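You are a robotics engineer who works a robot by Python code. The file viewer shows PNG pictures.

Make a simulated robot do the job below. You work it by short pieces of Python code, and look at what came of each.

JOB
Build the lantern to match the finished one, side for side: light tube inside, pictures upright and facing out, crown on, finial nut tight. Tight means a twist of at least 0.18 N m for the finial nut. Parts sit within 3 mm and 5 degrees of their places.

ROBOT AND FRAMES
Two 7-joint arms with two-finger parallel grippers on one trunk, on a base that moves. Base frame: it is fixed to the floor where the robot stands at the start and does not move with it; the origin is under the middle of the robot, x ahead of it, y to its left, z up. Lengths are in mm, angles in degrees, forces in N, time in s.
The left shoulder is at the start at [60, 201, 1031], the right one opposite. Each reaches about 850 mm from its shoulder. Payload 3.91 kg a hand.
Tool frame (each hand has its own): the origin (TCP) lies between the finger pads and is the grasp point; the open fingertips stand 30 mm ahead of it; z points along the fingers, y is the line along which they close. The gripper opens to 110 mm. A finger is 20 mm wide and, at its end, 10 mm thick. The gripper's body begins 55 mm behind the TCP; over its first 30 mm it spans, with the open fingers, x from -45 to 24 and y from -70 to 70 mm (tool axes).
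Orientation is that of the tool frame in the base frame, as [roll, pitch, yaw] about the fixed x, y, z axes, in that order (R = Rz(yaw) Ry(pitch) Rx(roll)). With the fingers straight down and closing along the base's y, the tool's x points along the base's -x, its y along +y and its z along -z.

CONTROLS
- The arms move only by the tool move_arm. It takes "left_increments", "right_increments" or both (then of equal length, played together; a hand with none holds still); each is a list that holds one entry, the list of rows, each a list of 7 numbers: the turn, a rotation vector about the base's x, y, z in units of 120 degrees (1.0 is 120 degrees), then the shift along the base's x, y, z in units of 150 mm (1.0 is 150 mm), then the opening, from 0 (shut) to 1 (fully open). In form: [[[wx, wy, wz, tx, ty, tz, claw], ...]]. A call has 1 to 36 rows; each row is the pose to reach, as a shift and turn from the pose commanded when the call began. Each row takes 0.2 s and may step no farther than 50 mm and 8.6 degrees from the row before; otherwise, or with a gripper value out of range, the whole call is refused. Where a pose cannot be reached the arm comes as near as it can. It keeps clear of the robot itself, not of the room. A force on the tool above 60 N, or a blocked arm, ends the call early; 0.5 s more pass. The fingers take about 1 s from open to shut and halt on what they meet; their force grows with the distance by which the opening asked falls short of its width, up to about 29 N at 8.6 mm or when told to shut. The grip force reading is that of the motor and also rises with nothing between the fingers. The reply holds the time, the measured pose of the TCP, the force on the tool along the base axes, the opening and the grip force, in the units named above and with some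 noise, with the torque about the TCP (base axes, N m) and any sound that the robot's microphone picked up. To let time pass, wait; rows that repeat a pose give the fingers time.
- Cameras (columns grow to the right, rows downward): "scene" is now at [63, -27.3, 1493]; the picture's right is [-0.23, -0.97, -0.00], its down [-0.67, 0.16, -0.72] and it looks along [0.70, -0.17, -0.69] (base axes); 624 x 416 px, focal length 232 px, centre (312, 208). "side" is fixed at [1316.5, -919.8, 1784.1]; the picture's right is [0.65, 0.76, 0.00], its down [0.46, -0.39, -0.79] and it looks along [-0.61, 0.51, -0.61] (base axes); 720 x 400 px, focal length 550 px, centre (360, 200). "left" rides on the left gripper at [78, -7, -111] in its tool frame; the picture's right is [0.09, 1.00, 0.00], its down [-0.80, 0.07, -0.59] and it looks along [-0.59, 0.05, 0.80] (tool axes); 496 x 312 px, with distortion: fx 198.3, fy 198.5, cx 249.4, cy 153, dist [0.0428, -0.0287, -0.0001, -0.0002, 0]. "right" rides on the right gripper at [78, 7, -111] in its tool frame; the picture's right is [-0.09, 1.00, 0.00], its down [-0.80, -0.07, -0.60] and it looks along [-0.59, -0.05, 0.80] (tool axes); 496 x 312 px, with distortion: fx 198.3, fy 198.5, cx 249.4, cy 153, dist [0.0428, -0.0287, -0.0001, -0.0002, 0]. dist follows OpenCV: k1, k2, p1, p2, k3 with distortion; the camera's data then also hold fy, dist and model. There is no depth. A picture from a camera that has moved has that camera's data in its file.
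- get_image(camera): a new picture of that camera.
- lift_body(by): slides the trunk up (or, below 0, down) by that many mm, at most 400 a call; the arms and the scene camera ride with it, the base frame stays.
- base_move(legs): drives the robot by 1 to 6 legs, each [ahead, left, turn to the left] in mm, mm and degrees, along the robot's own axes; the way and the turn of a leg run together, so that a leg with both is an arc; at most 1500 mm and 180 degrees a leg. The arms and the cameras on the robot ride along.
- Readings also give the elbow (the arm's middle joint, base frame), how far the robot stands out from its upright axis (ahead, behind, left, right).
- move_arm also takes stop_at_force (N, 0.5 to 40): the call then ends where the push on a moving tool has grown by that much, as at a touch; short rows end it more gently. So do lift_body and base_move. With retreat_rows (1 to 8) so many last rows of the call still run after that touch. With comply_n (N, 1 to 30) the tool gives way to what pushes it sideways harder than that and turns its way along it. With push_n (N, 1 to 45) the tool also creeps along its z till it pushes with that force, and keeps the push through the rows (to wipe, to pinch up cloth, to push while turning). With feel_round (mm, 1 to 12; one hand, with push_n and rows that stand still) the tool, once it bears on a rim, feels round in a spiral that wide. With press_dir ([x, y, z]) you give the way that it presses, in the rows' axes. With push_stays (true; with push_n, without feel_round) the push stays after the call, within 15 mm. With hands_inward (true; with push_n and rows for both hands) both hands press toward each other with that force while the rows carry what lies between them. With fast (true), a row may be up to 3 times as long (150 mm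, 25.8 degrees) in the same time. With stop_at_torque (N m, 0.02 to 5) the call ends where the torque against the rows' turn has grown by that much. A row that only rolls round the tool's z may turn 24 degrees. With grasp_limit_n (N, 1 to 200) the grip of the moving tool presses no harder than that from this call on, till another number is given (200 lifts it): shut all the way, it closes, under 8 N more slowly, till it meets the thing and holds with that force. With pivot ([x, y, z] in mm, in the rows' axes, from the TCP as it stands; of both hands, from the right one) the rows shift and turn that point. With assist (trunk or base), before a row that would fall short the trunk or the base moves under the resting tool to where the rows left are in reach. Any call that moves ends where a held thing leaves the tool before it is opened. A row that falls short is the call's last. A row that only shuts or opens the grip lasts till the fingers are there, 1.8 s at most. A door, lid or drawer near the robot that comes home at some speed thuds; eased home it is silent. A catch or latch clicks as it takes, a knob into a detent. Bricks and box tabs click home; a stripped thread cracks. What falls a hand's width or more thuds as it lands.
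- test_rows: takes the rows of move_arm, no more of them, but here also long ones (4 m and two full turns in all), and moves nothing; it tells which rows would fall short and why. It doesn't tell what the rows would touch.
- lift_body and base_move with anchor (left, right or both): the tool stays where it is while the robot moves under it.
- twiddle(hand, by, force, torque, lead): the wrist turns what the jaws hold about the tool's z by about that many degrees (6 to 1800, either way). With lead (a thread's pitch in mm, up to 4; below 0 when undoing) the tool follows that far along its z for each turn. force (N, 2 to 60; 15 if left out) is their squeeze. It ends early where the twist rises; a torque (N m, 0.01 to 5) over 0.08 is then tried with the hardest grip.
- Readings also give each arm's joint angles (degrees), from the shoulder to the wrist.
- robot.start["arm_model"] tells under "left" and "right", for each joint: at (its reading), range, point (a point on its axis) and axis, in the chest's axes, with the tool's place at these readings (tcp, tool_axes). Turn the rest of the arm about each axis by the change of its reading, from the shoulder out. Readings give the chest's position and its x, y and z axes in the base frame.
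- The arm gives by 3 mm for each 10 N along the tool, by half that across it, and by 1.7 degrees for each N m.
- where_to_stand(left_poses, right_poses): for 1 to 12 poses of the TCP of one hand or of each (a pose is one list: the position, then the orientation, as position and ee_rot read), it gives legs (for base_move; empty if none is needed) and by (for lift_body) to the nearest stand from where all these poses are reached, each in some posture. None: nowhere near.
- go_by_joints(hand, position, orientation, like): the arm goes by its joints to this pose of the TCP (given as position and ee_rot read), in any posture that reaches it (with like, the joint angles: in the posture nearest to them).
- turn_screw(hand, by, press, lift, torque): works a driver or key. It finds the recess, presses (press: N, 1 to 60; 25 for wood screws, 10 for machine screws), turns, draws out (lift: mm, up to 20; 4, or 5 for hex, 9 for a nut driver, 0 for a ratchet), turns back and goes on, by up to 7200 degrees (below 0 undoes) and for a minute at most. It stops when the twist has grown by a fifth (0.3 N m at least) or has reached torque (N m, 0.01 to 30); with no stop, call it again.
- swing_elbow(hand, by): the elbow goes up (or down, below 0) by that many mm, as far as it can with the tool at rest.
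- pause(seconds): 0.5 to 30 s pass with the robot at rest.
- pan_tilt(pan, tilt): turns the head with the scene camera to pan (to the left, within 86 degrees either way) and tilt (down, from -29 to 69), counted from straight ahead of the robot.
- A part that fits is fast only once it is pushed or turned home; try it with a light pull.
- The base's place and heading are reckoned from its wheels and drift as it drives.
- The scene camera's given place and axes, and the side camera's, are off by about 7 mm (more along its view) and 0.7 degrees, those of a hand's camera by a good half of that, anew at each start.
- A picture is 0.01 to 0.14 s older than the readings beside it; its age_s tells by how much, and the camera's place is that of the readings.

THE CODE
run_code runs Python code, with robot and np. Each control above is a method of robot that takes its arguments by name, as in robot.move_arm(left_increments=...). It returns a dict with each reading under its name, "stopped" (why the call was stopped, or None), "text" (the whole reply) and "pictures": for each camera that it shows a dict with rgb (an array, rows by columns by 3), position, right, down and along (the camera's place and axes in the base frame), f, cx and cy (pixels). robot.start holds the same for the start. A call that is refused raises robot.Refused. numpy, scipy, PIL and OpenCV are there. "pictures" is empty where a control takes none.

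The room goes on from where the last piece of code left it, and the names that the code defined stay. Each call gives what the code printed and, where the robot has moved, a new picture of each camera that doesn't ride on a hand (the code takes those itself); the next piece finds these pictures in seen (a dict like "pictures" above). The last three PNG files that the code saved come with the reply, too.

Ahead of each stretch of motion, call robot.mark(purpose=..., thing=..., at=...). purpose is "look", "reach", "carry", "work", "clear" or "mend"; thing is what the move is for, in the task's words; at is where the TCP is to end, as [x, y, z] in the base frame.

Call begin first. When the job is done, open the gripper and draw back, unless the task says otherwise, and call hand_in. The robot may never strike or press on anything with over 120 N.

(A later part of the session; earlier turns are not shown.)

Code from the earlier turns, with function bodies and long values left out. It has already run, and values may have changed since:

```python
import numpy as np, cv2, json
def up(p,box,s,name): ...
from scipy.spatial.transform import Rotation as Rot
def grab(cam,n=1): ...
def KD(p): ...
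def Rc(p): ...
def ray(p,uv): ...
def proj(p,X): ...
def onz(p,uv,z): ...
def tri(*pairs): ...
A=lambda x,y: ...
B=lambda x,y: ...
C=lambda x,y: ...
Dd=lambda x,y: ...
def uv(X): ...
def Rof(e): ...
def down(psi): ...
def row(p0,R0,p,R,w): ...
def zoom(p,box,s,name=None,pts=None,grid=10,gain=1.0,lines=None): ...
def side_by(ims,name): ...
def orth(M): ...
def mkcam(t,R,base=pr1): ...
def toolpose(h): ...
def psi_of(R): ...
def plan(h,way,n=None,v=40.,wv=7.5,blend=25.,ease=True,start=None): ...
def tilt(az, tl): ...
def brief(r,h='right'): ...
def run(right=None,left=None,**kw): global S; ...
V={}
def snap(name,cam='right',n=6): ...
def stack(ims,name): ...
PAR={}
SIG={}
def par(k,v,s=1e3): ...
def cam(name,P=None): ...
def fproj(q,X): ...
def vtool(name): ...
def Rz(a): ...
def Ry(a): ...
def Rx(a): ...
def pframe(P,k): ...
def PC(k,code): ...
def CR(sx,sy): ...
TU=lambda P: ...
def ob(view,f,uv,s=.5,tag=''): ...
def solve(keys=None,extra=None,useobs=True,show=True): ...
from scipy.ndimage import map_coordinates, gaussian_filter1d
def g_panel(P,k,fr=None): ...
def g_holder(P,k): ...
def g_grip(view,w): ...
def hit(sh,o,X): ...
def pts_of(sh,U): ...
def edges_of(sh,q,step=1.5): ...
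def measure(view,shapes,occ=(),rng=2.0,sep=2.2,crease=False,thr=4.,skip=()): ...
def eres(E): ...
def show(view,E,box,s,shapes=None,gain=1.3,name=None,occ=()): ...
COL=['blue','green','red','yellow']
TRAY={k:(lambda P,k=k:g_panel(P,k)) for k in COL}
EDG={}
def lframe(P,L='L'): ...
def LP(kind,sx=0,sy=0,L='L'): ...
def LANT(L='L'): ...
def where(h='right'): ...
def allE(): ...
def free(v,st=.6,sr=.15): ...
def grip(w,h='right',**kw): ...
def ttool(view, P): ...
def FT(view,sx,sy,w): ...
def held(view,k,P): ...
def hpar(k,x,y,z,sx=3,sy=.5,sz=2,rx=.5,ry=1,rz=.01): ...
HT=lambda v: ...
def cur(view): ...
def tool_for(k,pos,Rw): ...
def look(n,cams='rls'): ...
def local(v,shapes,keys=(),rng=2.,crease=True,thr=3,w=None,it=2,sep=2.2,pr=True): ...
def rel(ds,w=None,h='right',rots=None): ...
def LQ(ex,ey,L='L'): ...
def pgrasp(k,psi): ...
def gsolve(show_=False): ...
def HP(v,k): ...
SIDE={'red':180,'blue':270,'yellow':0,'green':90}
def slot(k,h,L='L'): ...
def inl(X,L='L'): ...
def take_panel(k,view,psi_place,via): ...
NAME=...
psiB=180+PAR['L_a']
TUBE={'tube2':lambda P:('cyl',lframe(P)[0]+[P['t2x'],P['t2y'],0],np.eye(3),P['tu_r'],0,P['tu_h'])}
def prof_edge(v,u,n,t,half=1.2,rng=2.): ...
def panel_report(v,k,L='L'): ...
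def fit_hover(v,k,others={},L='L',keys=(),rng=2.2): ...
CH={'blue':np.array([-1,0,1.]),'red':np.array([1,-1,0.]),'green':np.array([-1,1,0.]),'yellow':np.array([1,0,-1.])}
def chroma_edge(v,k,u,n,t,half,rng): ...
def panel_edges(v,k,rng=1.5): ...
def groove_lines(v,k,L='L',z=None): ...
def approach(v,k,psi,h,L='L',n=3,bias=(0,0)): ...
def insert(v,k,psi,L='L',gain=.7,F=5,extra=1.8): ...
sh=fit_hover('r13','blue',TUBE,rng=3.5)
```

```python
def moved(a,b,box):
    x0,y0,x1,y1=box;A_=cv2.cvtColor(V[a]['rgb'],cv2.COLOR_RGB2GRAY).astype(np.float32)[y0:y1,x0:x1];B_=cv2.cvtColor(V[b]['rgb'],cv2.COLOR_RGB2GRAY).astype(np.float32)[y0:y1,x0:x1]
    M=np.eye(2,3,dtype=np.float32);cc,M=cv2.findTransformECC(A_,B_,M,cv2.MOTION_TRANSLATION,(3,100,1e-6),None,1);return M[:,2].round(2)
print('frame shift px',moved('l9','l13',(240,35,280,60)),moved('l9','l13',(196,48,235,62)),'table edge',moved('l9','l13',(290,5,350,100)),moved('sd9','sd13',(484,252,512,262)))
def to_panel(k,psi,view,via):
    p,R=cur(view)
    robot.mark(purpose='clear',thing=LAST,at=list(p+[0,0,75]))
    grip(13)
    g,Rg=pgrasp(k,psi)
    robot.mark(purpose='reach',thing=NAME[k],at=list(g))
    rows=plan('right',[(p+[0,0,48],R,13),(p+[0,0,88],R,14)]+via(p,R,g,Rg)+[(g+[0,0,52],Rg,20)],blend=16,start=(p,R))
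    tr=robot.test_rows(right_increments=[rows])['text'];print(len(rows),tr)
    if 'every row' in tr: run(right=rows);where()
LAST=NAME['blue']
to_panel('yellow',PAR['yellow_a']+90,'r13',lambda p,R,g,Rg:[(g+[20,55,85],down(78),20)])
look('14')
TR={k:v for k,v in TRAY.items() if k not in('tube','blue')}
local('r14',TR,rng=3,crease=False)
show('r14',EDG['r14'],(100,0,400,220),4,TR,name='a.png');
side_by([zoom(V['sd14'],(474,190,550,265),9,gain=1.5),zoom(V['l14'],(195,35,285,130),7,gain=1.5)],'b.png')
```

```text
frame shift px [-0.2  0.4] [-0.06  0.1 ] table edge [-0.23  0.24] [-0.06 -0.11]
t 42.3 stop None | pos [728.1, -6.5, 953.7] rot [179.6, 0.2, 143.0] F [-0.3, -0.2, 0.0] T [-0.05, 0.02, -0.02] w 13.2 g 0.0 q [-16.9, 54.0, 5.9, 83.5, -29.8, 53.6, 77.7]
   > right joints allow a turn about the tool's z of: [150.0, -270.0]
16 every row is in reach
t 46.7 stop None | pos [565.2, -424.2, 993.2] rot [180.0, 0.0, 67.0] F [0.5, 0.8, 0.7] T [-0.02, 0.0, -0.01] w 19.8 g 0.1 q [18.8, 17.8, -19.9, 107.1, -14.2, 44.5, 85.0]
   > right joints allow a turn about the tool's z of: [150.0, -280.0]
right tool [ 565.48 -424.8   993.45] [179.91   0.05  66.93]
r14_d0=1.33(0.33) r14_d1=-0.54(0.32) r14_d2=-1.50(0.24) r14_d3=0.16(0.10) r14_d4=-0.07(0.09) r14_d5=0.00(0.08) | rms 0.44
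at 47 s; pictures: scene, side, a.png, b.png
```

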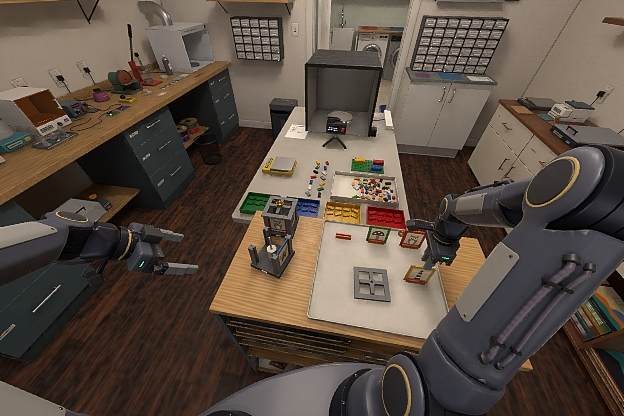

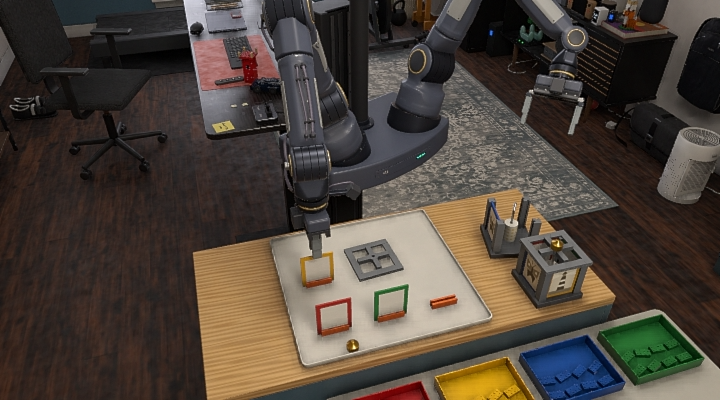

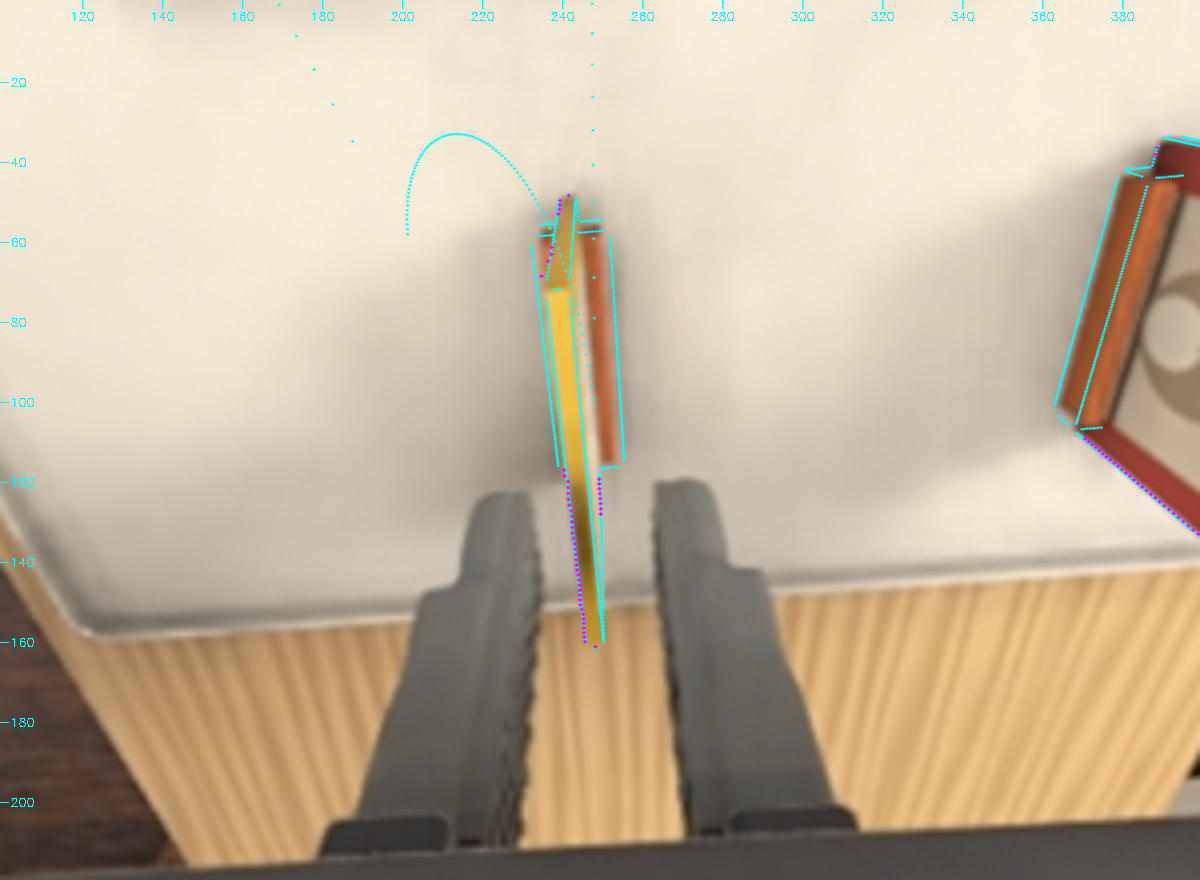

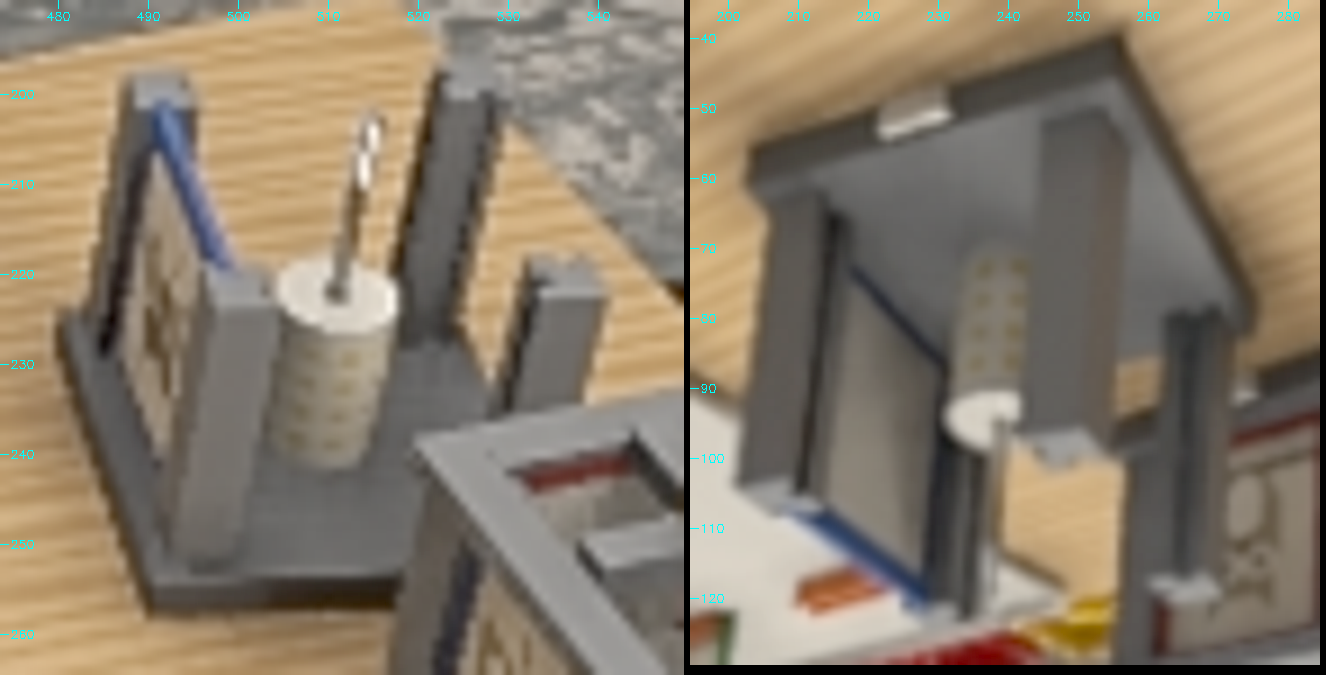

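```python
def descend_panel(k,view,psi,n2,TR):
    g,Rg=pgrasp(k,psi);p,R=cur(view);g=g-Rg.apply([0,-.5,0]);print(g,p)
    robot.mark(purpose='reach',thing=NAME[k],at=list(g))
    run(right=plan('right',[(g+[0,0,38],Rg,18),(g,Rg,14)],v=18,blend=8,start=(p,R)));where()
    look(n2,'r');v='r'+n2
    local(v,{kk:TR[kk] for kk in (k,'_h'+k)},rng=3,crease=True,sep=1.6)
    t,Rm=ttool(v,PAR);o,Rp=pframe(PAR,k);print('panel bottom in tool',Rm.T@(o-t),Rot.from_matrix(Rm.T@Rp).as_euler('xyz',degrees=True))
    show(v,EDG[v],(170,30,330,220),5,TR,name='a.png');
descend_panel('yellow','r14',PAR['yellow_a']+90,'15',TR)
```

```text
[ 565.12 -422.92  941.15] [ 566.96 -425.03  991.71]
t 48.7 stop None | pos [562.6, -421.2, 943.1] rot [-179.9, 0.6, 67.2] F [-0.5, -0.3, 0.1] T [-0.01, -0.01, -0.05] w 14.7 g 0.1 q [20.8, 24.6, -20.2, 109.1, -13.6, 35.6, 84.7]
   > right joints allow a turn about the tool's z of: [150.0, -290.0]
right tool [ 564.46 -421.16  942.49] [-179.82    0.57   67.3 ]
r15_d0=0.40(0.22) r15_d1=-0.30(0.29) r15_d2=-0.67(0.49) r15_d3=0.08(0.11) r15_d4=-0.12(0.09) r15_d5=0.19(0.09) | rms 0.7
panel bottom in tool [-0.83 -0.04 79.69] [-179.55    0.06   90.36]
at 49 s; pictures: scene, side, a.png
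```

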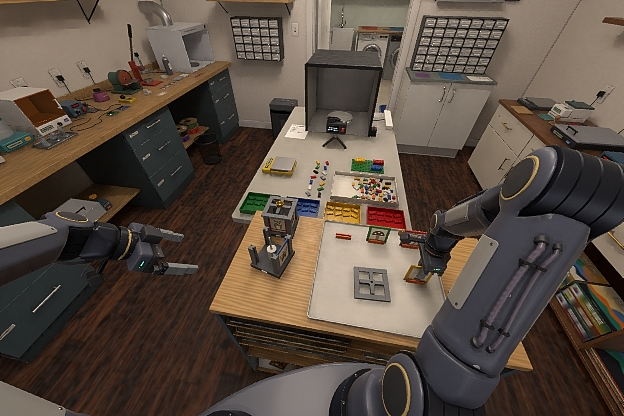

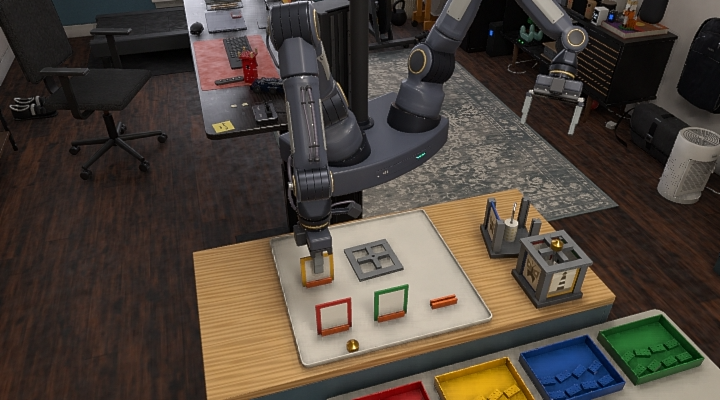

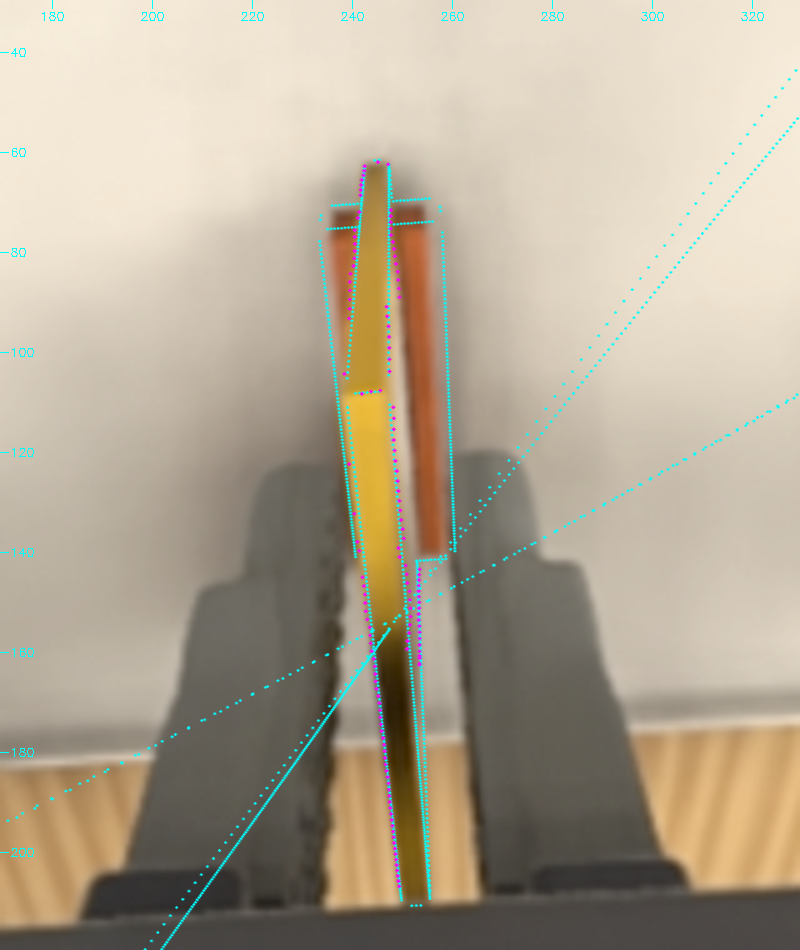

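```python
psiY=270+PAR['L_a']
take_panel('yellow','r15',psiY,lambda p,R,p1,R1:[(np.array([590,-375,1058]),down(88),0),(np.array([700,-170,1080]),down(160),0)])
look('16')
def seated(k,L='L'):
    def f(P):
        o,R=lframe(P,L);Rk=R@Rz(SIDE[k]);return ('box',o+Rk@[P['gc'],0,0],Rk,np.array([-P['pt']/2-.3,-P['pw']/2,0]),np.array([P['pt']/2+.3,P['pw']/2,P['ph']]))
    return {'_s'+k:f}
OTH={**TUBE,**seated('blue')}
sh=fit_hover('r16','yellow',OTH,rng=3)
def gl(v): return sum([groove_lines(v,k) for k in COL],[])
def hov(v,sh):
    side_by([show(v,EDG[v],(125,0,365,160),4,sh),zoom(V[v],(226,35,266,75),14,gain=1.4,lines=gl(v))],'a.png')
hov('r16',sh);show('sd16',[],(480,160,560,265),9,sh,name='b.png');
```

```text
t 49.9 stop None | pos [563.5, -420.4, 943.5] rot [-179.9, 0.6, 67.2] F [0.6, 0.3, 1.4] T [0.02, 0.01, -0.01] w 3.2 g 29.2 q [20.8, 24.5, -20.2, 109.1, -13.6, 35.6, 84.6]
   > right joints allow a turn about the tool's z of: [150.0, -290.0]
29 every row is in reach
t 56.8 stop None | pos [787.0, 0.4, 1053.3] rot [179.6, 0.0, -127.2] F [0.1, 0.4, -1.0] T [0.01, 0.02, 0.01] w 3.2 g 29.0 q [-11.7, 56.1, 22.0, 61.5, -36.9, 77.5, -14.5]
   > right joints allow a turn about the tool's z of: [230.0, -170.0]
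right tool [ 788.04   -0.35 1054.03] [ 179.71   -0.03 -127.22]
r16_d0=-0.47(0.24) r16_d1=-1.03(0.23) r16_d2=-0.60(0.19) r16_d3=-0.14(0.06) r16_d4=-0.08(0.06) r16_d5=-0.11(0.05) yellow_hx_=-0.74(0.22) yellow_hy_=0.16(0.19) yellow_hrx=-0.05(0.11) yellow_hry=0.26(0.15) yellow_hrz=-0.11(0.22) | rms 0.61
  near bottom: out -1.59 along -42.14 z 99.81
  far bottom: out -1.76 along 32.86 z 99.35
  mid bottom: out -1.68 along -4.64 z 99.58
  mid top: out -1.39 along -4.10 z 186.77
at 57 s; pictures: scene, side, a.png, b.png
```

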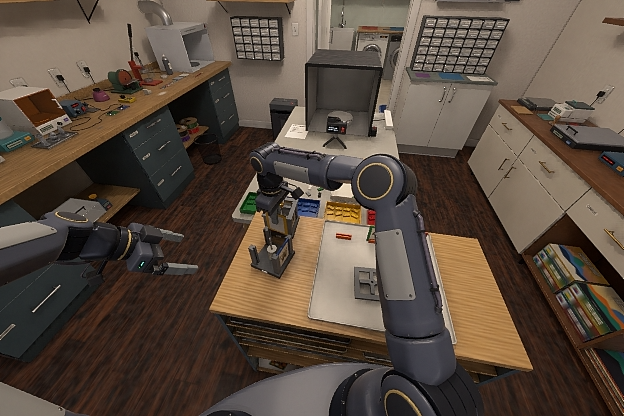

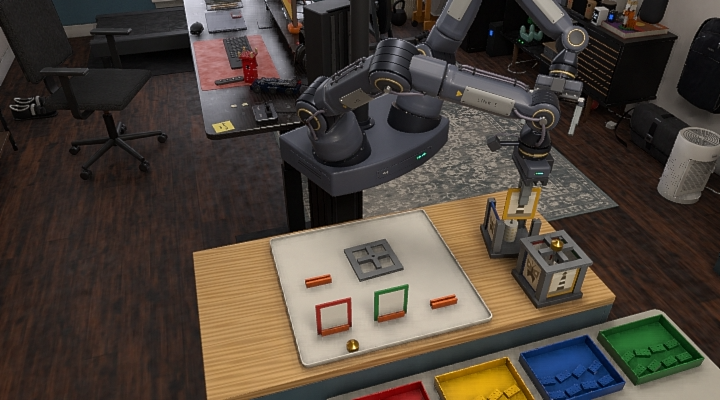

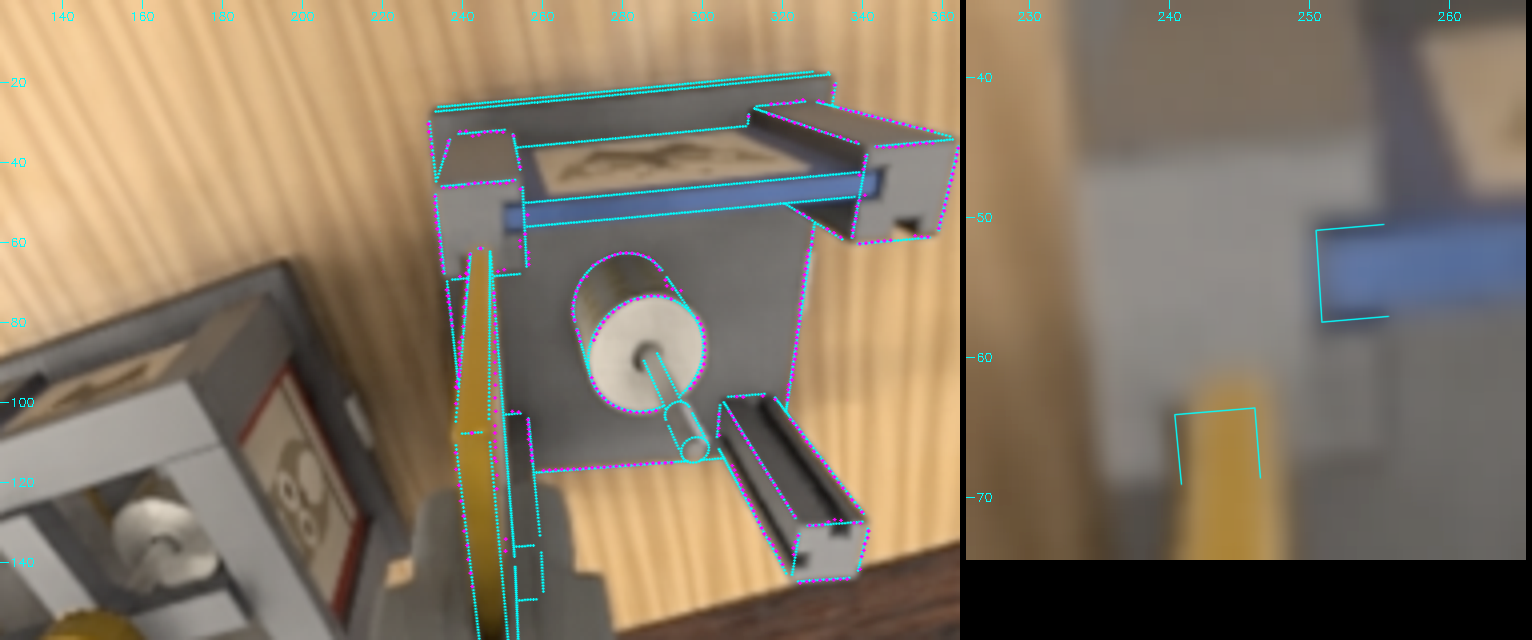

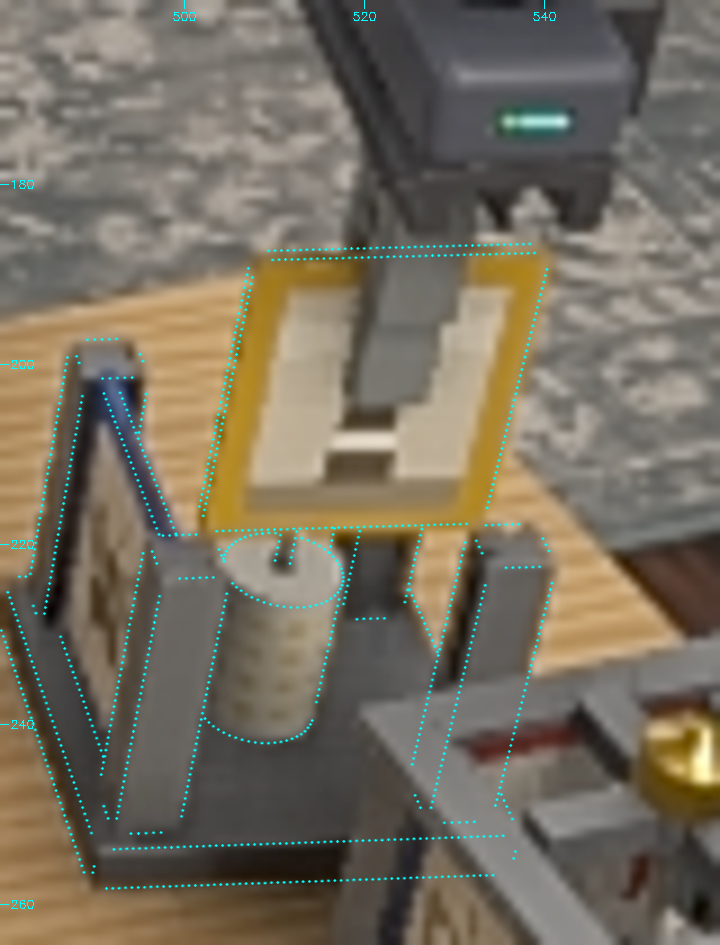

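```python
approach('r16','yellow',psiY,PAR['lh']+3.5,bias=(-.2,0))
look('17')
sh=fit_hover('r17','yellow',OTH)
hov('r17',sh)
```

```text
t 57.8 stop None | pos [790.6, 3.7, 1046.7] rot [179.6, 0.0, -127.2] F [-0.1, 0.5, -0.1] T [0.0, -0.03, 0.03] w 3.2 g 28.5 q [-11.9, 57.4, 21.7, 60.5, -37.1, 77.1, -14.6]
   > right joints allow a turn about the tool's z of: [220.0, -170.0]
right tool [ 791.36    3.3  1047.47] [ 179.71    0.   -127.22]
r17_d0=-0.05(0.23) r17_d1=-0.98(0.22) r17_d2=-0.93(0.18) r17_d3=-0.31(0.06) r17_d4=-0.10(0.06) r17_d5=-0.10(0.05) yellow_hx_=-0.78(0.22) yellow_hy_=0.19(0.19) yellow_hrx=-0.04(0.11) yellow_hry=-0.06(0.15) yellow_hrz=-0.09(0.22) | rms 0.64
  near bottom: out -0.51 along -37.25 z 92.53
  far bottom: out -0.66 along 37.75 z 92.37
  mid bottom: out -0.58 along 0.25 z 92.45
  mid top: out -0.49 along 0.44 z 179.64
at 58 s; pictures: scene, side, a.png
```

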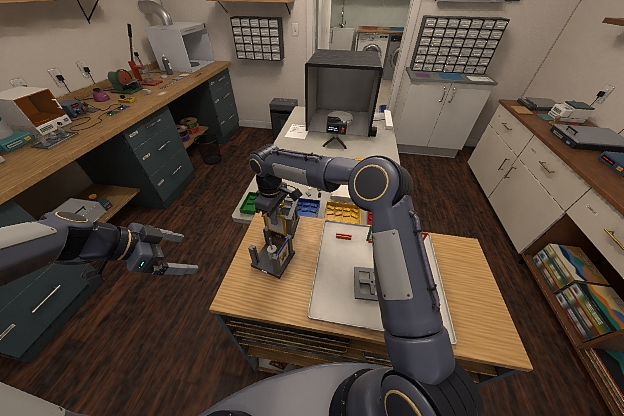

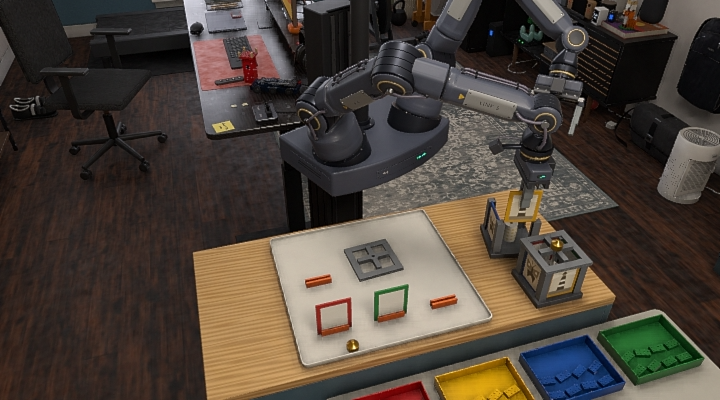

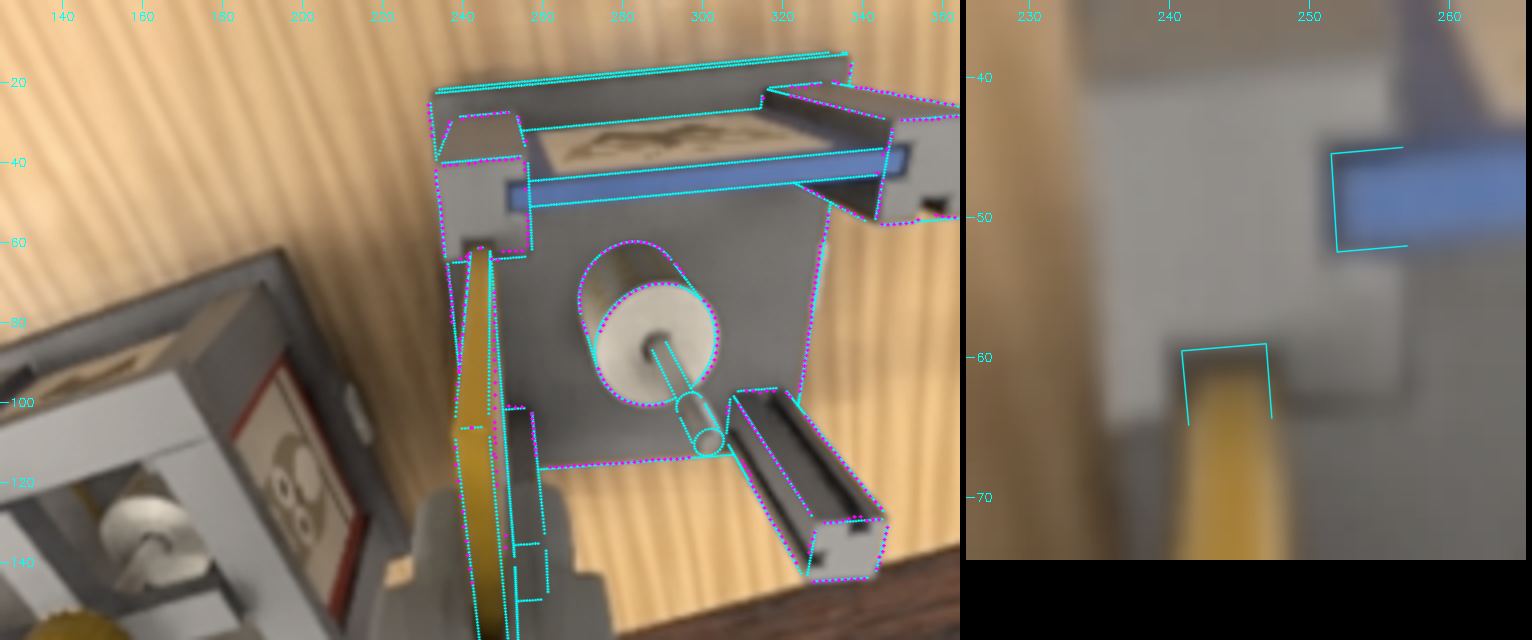

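```python
insert('r17','yellow',psiY)
look('18')
sh=fit_hover('r18','yellow',OTH,rng=3.5)
show('r18',EDG['r18'],(170,0,420,220),5,sh,name='a.png');side_by([zoom(V['sd18'],(474,190,550,265),9,gain=1.5),zoom(V['l18'],(195,35,285,130),7,gain=1.5)],'b.png')
print('frame shift px',moved('l9','l18',(240,35,280,60)),moved('l9','l18',(196,48,235,62)),'table edge',moved('l9','l18',(290,5,350,100)),moved('sd9','sd18',(484,252,512,262)))
```

```text
corr [ 0.09 -0.44 -0.  ] [ 0.04 -0.09 -0.08] h 92.45103377186774
t 62.9 stop stopped in row 13 (right hand): the force on the tool changed by as much as was asked; the commanded pose now lies on the row's line, as far along as the tool got | pos [790.5, 3.5, 957.8] rot [-179.9, 0.2, -127.7] F [0.5, 0.3, 0.4] T [0.05, -0.03, 0.03] w 3.2 g 28.6 q [-9.8, 63.2, 18.5, 65.5, -39.5, 65.6, -12.0]
   > right joints allow a turn about the tool's z of: [230.0, -170.0]
   > stopped in row 13 (right hand): the force on the tool changed by as much as was asked; the commanded pose now lies on the row's line, as far along as the tool got
right tool [792.01   2.13 957.11] [-179.79    0.13 -127.63]
r18_d0=-0.99(0.09) r18_d1=-1.30(0.08) r18_d2=0.59(0.08) r18_d3=-0.12(0.04) r18_d4=-0.04(0.04) r18_d5=-0.10(0.03) yellow_hx_=-1.15(0.61) yellow_hy_=-0.42(0.32) yellow_hrx=0.10(0.22) yellow_hry=0.17(0.34) | rms 0.55
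  near bottom: out 0.66 along -37.71 z 3.16
  far bottom: out 1.05 along 37.29 z 3.01
  mid bottom: out 0.86 along -0.21 z 3.09
  mid top: out 0.22 along -0.03 z 90.28
frame shift px [-0.31  0.34] [-0.19  0.25] table edge [-0.32  0.19] [0.18 0.12]
at 63 s; pictures: scene, side, a.png, b.png
```

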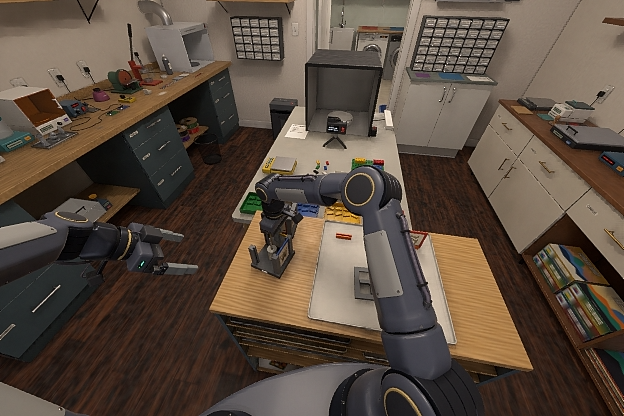

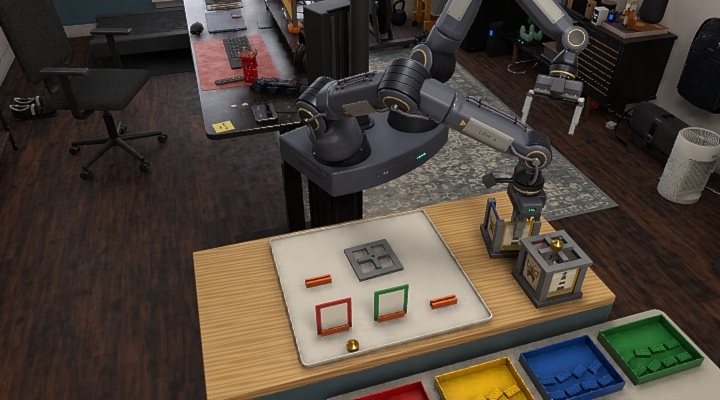

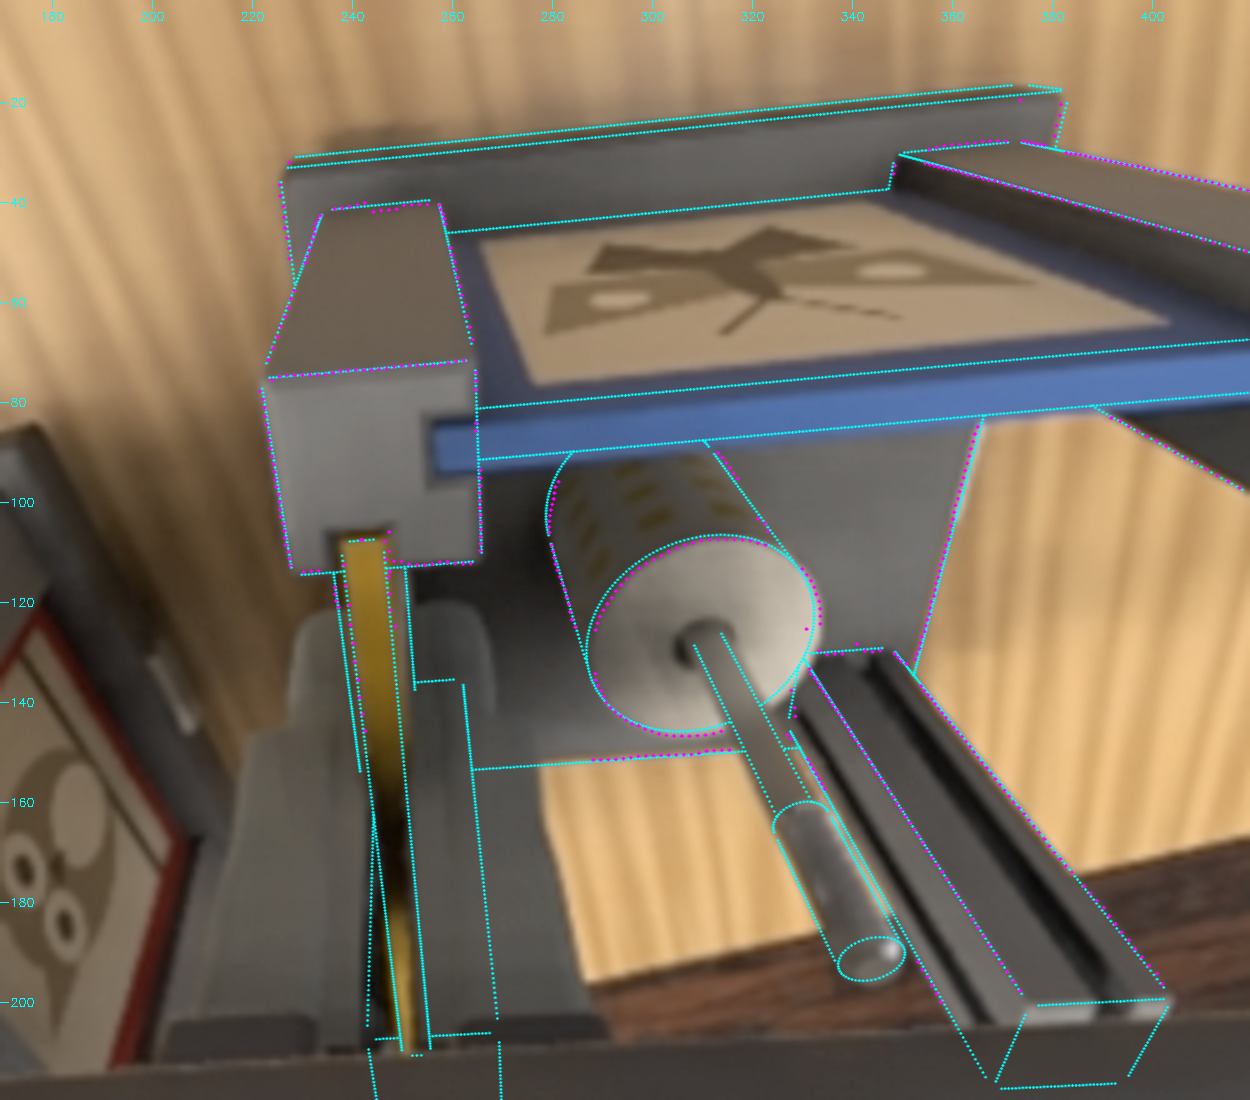

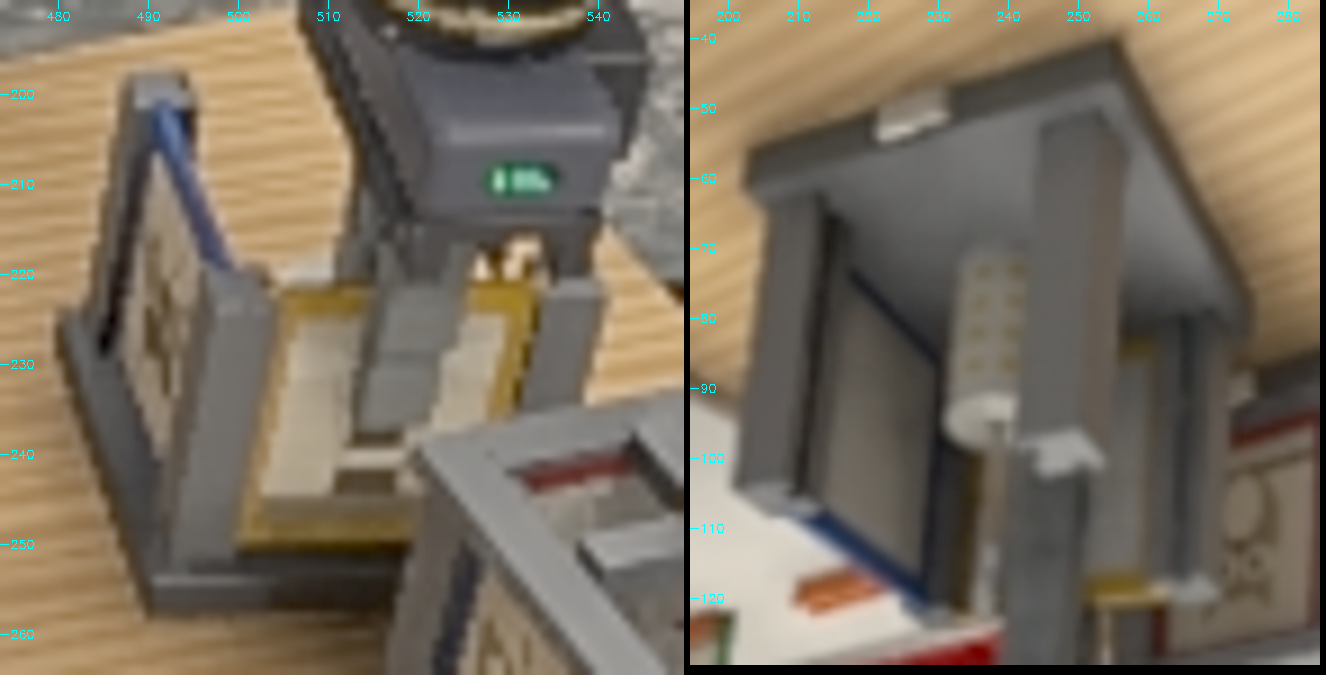

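```python
LAST=NAME['yellow']
to_panel('red',PAR['red_a']+270,'r18',lambda p,R,g,Rg:[(g+[12,60,88],down(245),20)])
look('19')
TR={k:v for k,v in TRAY.items() if k not in('tube','blue','yellow')}
local('r19',TR,rng=3,crease=False)
show('r19',EDG['r19'],(100,0,496,220),3,TR,name='a.png');
side_by([zoom(V['sd19'],(474,190,550,265),9,gain=1.5),zoom(V['l19'],(195,35,285,130),7,gain=1.5)],'b.png')
```

```text
t 63.7 stop None | pos [792.0, 0.8, 957.0] rot [180.0, 0.1, -127.7] F [-0.1, 0.4, -0.4] T [0.0, 0.0, 0.01] w 13.4 g 0.1 q [-9.8, 63.4, 18.5, 65.2, -39.4, 65.9, -12.2]
   > right joints allow a turn about the tool's z of: [230.0, -170.0]
17 every row is in reach
t 68.0 stop None | pos [696.3, -477.5, 992.3] rot [179.7, 0.1, -113.1] F [0.3, 0.3, -0.4] T [-0.01, 0.0, 0.02] w 25.4 g 0.0 q [43.7, 38.1, 21.0, 72.8, -33.8, 65.2, -81.9]
   > right joints allow a turn about the tool's z of: [300.0, -100.0]
right tool [ 696.85 -477.73  992.6 ] [ 179.71    0.1  -113.02]
r19_d0=0.07(0.31) r19_d1=-1.19(0.32) r19_d2=-0.35(0.46) r19_d3=-0.31(0.08) r19_d4=-0.11(0.09) r19_d5=-0.12(0.06) | rms 0.45
at 68 s; pictures: scene, side, a.png, b.png
```

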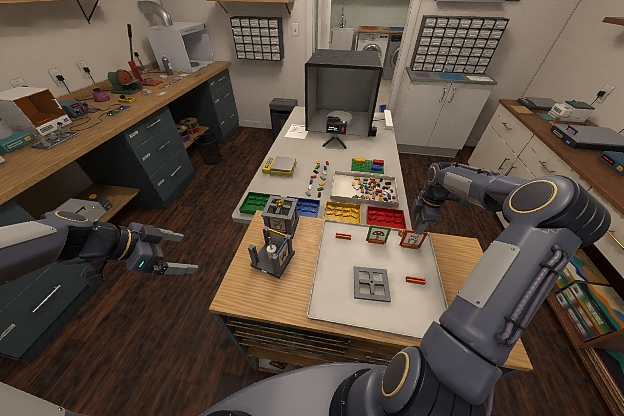

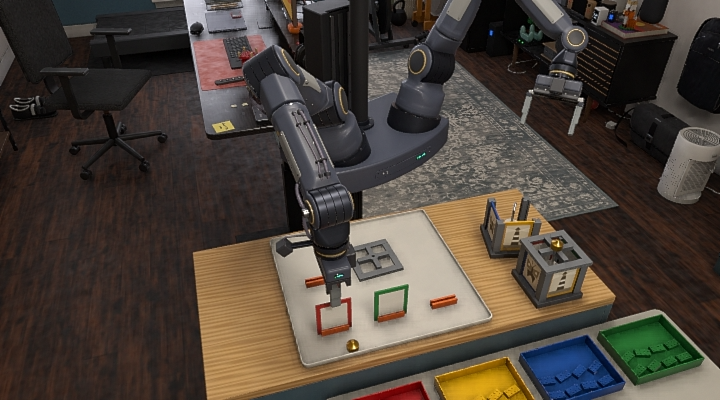

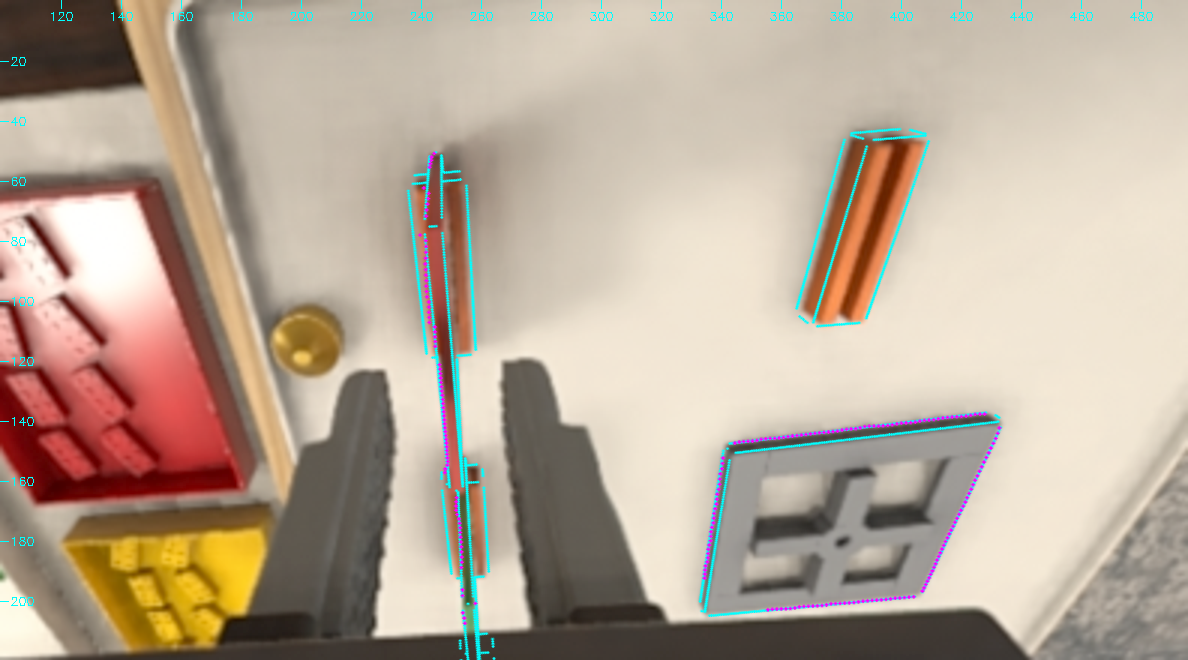

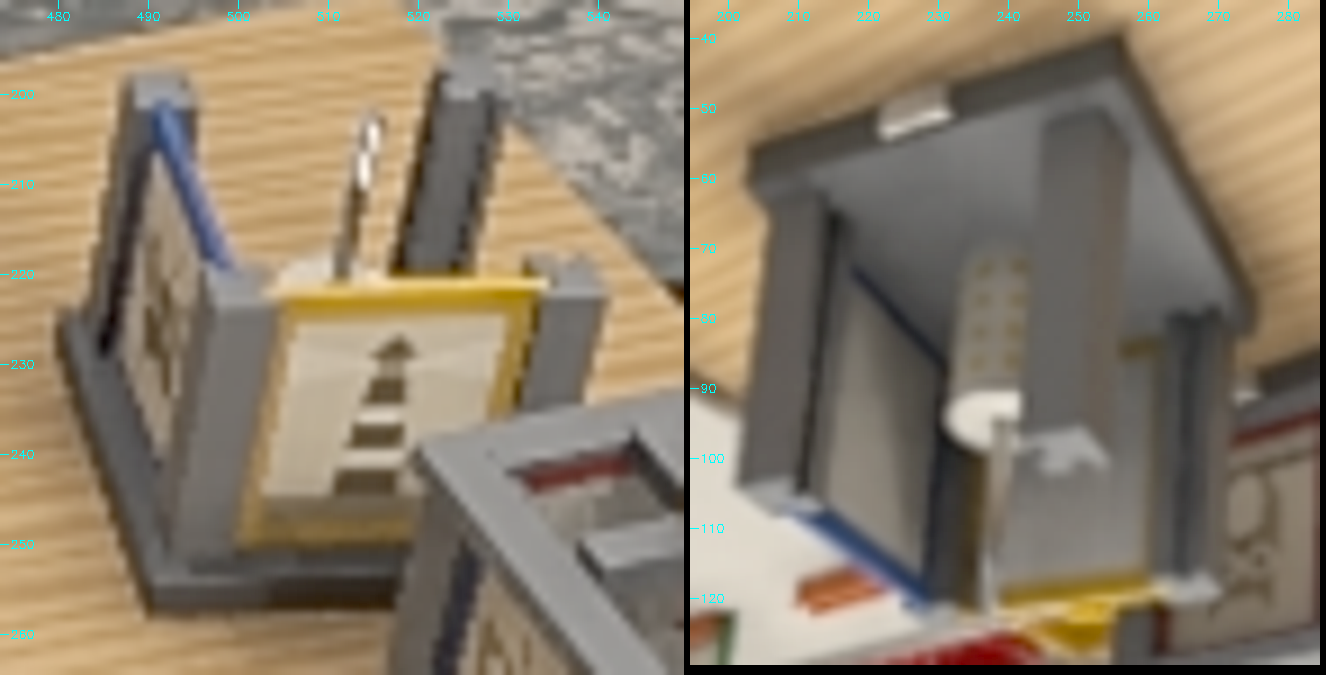

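```python
descend_panel('red','r19',PAR['red_a']+270,'20',TR)
```

```text
[ 697.26 -478.51  941.15] [ 697.29 -479.6   991.95]
t 70.5 stop None | pos [697.0, -474.7, 942.1] rot [179.7, 0.3, -113.2] F [0.5, -0.3, 0.3] T [-0.02, 0.01, 0.01] w 14.4 g 0.1 q [44.2, 42.6, 19.4, 74.2, -35.3, 59.2, -80.7]
   > right joints allow a turn about the tool's z of: [300.0, -100.0]
right tool [ 699.12 -475.98  941.54] [ 179.81    0.34 -113.04]
r20_d0=0.49(0.23) r20_d1=0.81(0.37) r20_d3=0.12(0.12) r20_d4=-0.26(0.09) r20_d5=0.16(0.09) | rms 0.69
panel bottom in tool [ 5.18  0.3  79.51] [179.45   0.17 -89.7 ]
at 71 s; pictures: scene, side, a.png
```

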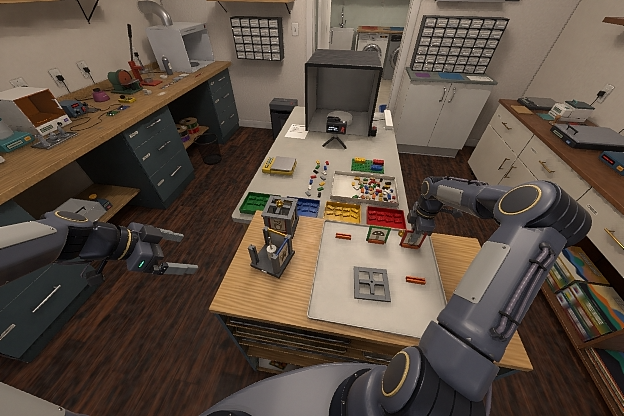

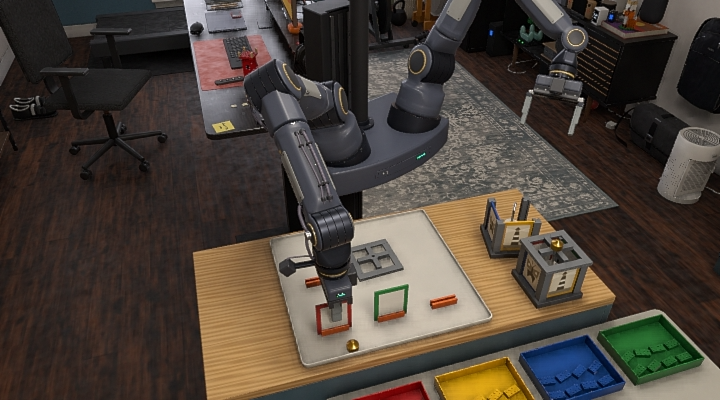

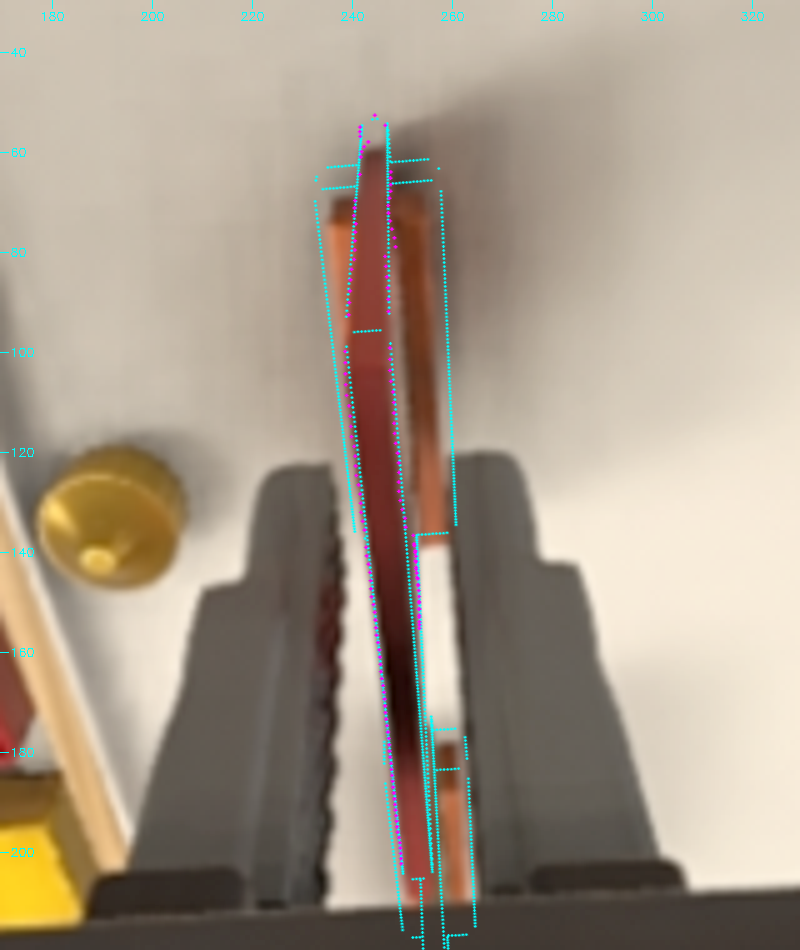

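```python
def free(v,st=1.3,sr=.18):
    for i in range(6):
        if f'{v}_d{i}' not in PAR: par(f'{v}_d{i}',0,st if i<3 else sr)
        else: SIG[f'{v}_d{i}']=st if i<3 else sr
free('r20')
d=vtool('r20')[1]@np.array([3.0,0,0])
for i in range(6): PAR[f'r20_d{i}']=d[i] if i<3 else 0
local('r20',{kk:TR[kk] for kk in ('red','_hred')},rng=3,crease=True,sep=1.6)
t,Rm=ttool('r20',PAR);o,Rp=pframe(PAR,'red');x=Rm.T@(o-t);print('panel bottom in tool',x,Rot.from_matrix(Rm.T@Rp).as_euler('xyz',degrees=True))
show('r20',EDG['r20'],(170,30,330,220),5,TR,name='c.png');
assert abs(x[0])<2.5 and abs(x[1])<1.5
psiR=270+PAR['L_a']
take_panel('red','r20',psiR,lambda p,R,p1,R1:[(np.array([690,-430,1058]),down(245),0)])
look('21')
OTH={**TUBE,**seated('blue'),**seated('yellow')}
sh=fit_hover('r21','red',OTH,rng=3)
hov('r21',sh);show('sd21',[],(465,140,560,265),8,sh,name='b.png');
```

```text
r20_d0=-0.11(0.19) r20_d1=-0.81(0.23) r20_d2=-1.67(0.40) r20_d3=-0.27(0.12) r20_d4=0.13(0.10) r20_d5=-0.07(0.09) | rms 0.62
panel bottom in tool [ 1.74 -0.01 77.5 ] [179.96   0.37 -89.93]
t 71.9 stop None | pos [697.3, -474.4, 942.2] rot [179.5, 0.4, -113.1] F [-0.4, 0.2, 0.1] T [-0.01, 0.04, 0.03] w 3.2 g 29.0 q [44.1, 42.7, 19.4, 73.9, -35.2, 59.6, -80.8]
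   > right joints allow a turn about the tool's z of: [300.0, -100.0]
21 every row is in reach
t 77.1 stop None | pos [719.0, 60.9, 1051.7] rot [-180.0, -0.2, -127.1] F [0.0, -0.2, -0.9] T [-0.05, -0.03, -0.01] w 3.2 g 28.8 q [-17.5, 52.9, 23.8, 73.7, -37.2, 72.9, -1.8]
   > right joints allow a turn about the tool's z of: [230.0, -180.0]
right tool [ 720.03   59.23 1051.39] [ 180.     -0.08 -127.23]
r21_d0=-1.04(0.31) r21_d1=-1.09(0.29) r21_d2=1.06(0.23) r21_d3=-0.08(0.07) r21_d4=-0.12(0.08) r21_d5=0.08(0.05) red_hx_=1.33(0.22) red_hy_=0.08(0.19) red_hrx=-0.04(0.11) red_hry=-0.09(0.15) red_hrz=-0.04(0.22) | rms 0.58
  near bottom: out 2.04 along 38.30 z 100.51
  far bottom: out 2.34 along -36.70 z 100.54
  mid bottom: out 2.19 along 0.80 z 100.52
  mid top: out 2.34 along 0.83 z 187.71
at 77 s; pictures: scene, side, c.png, a.png, b.png
```

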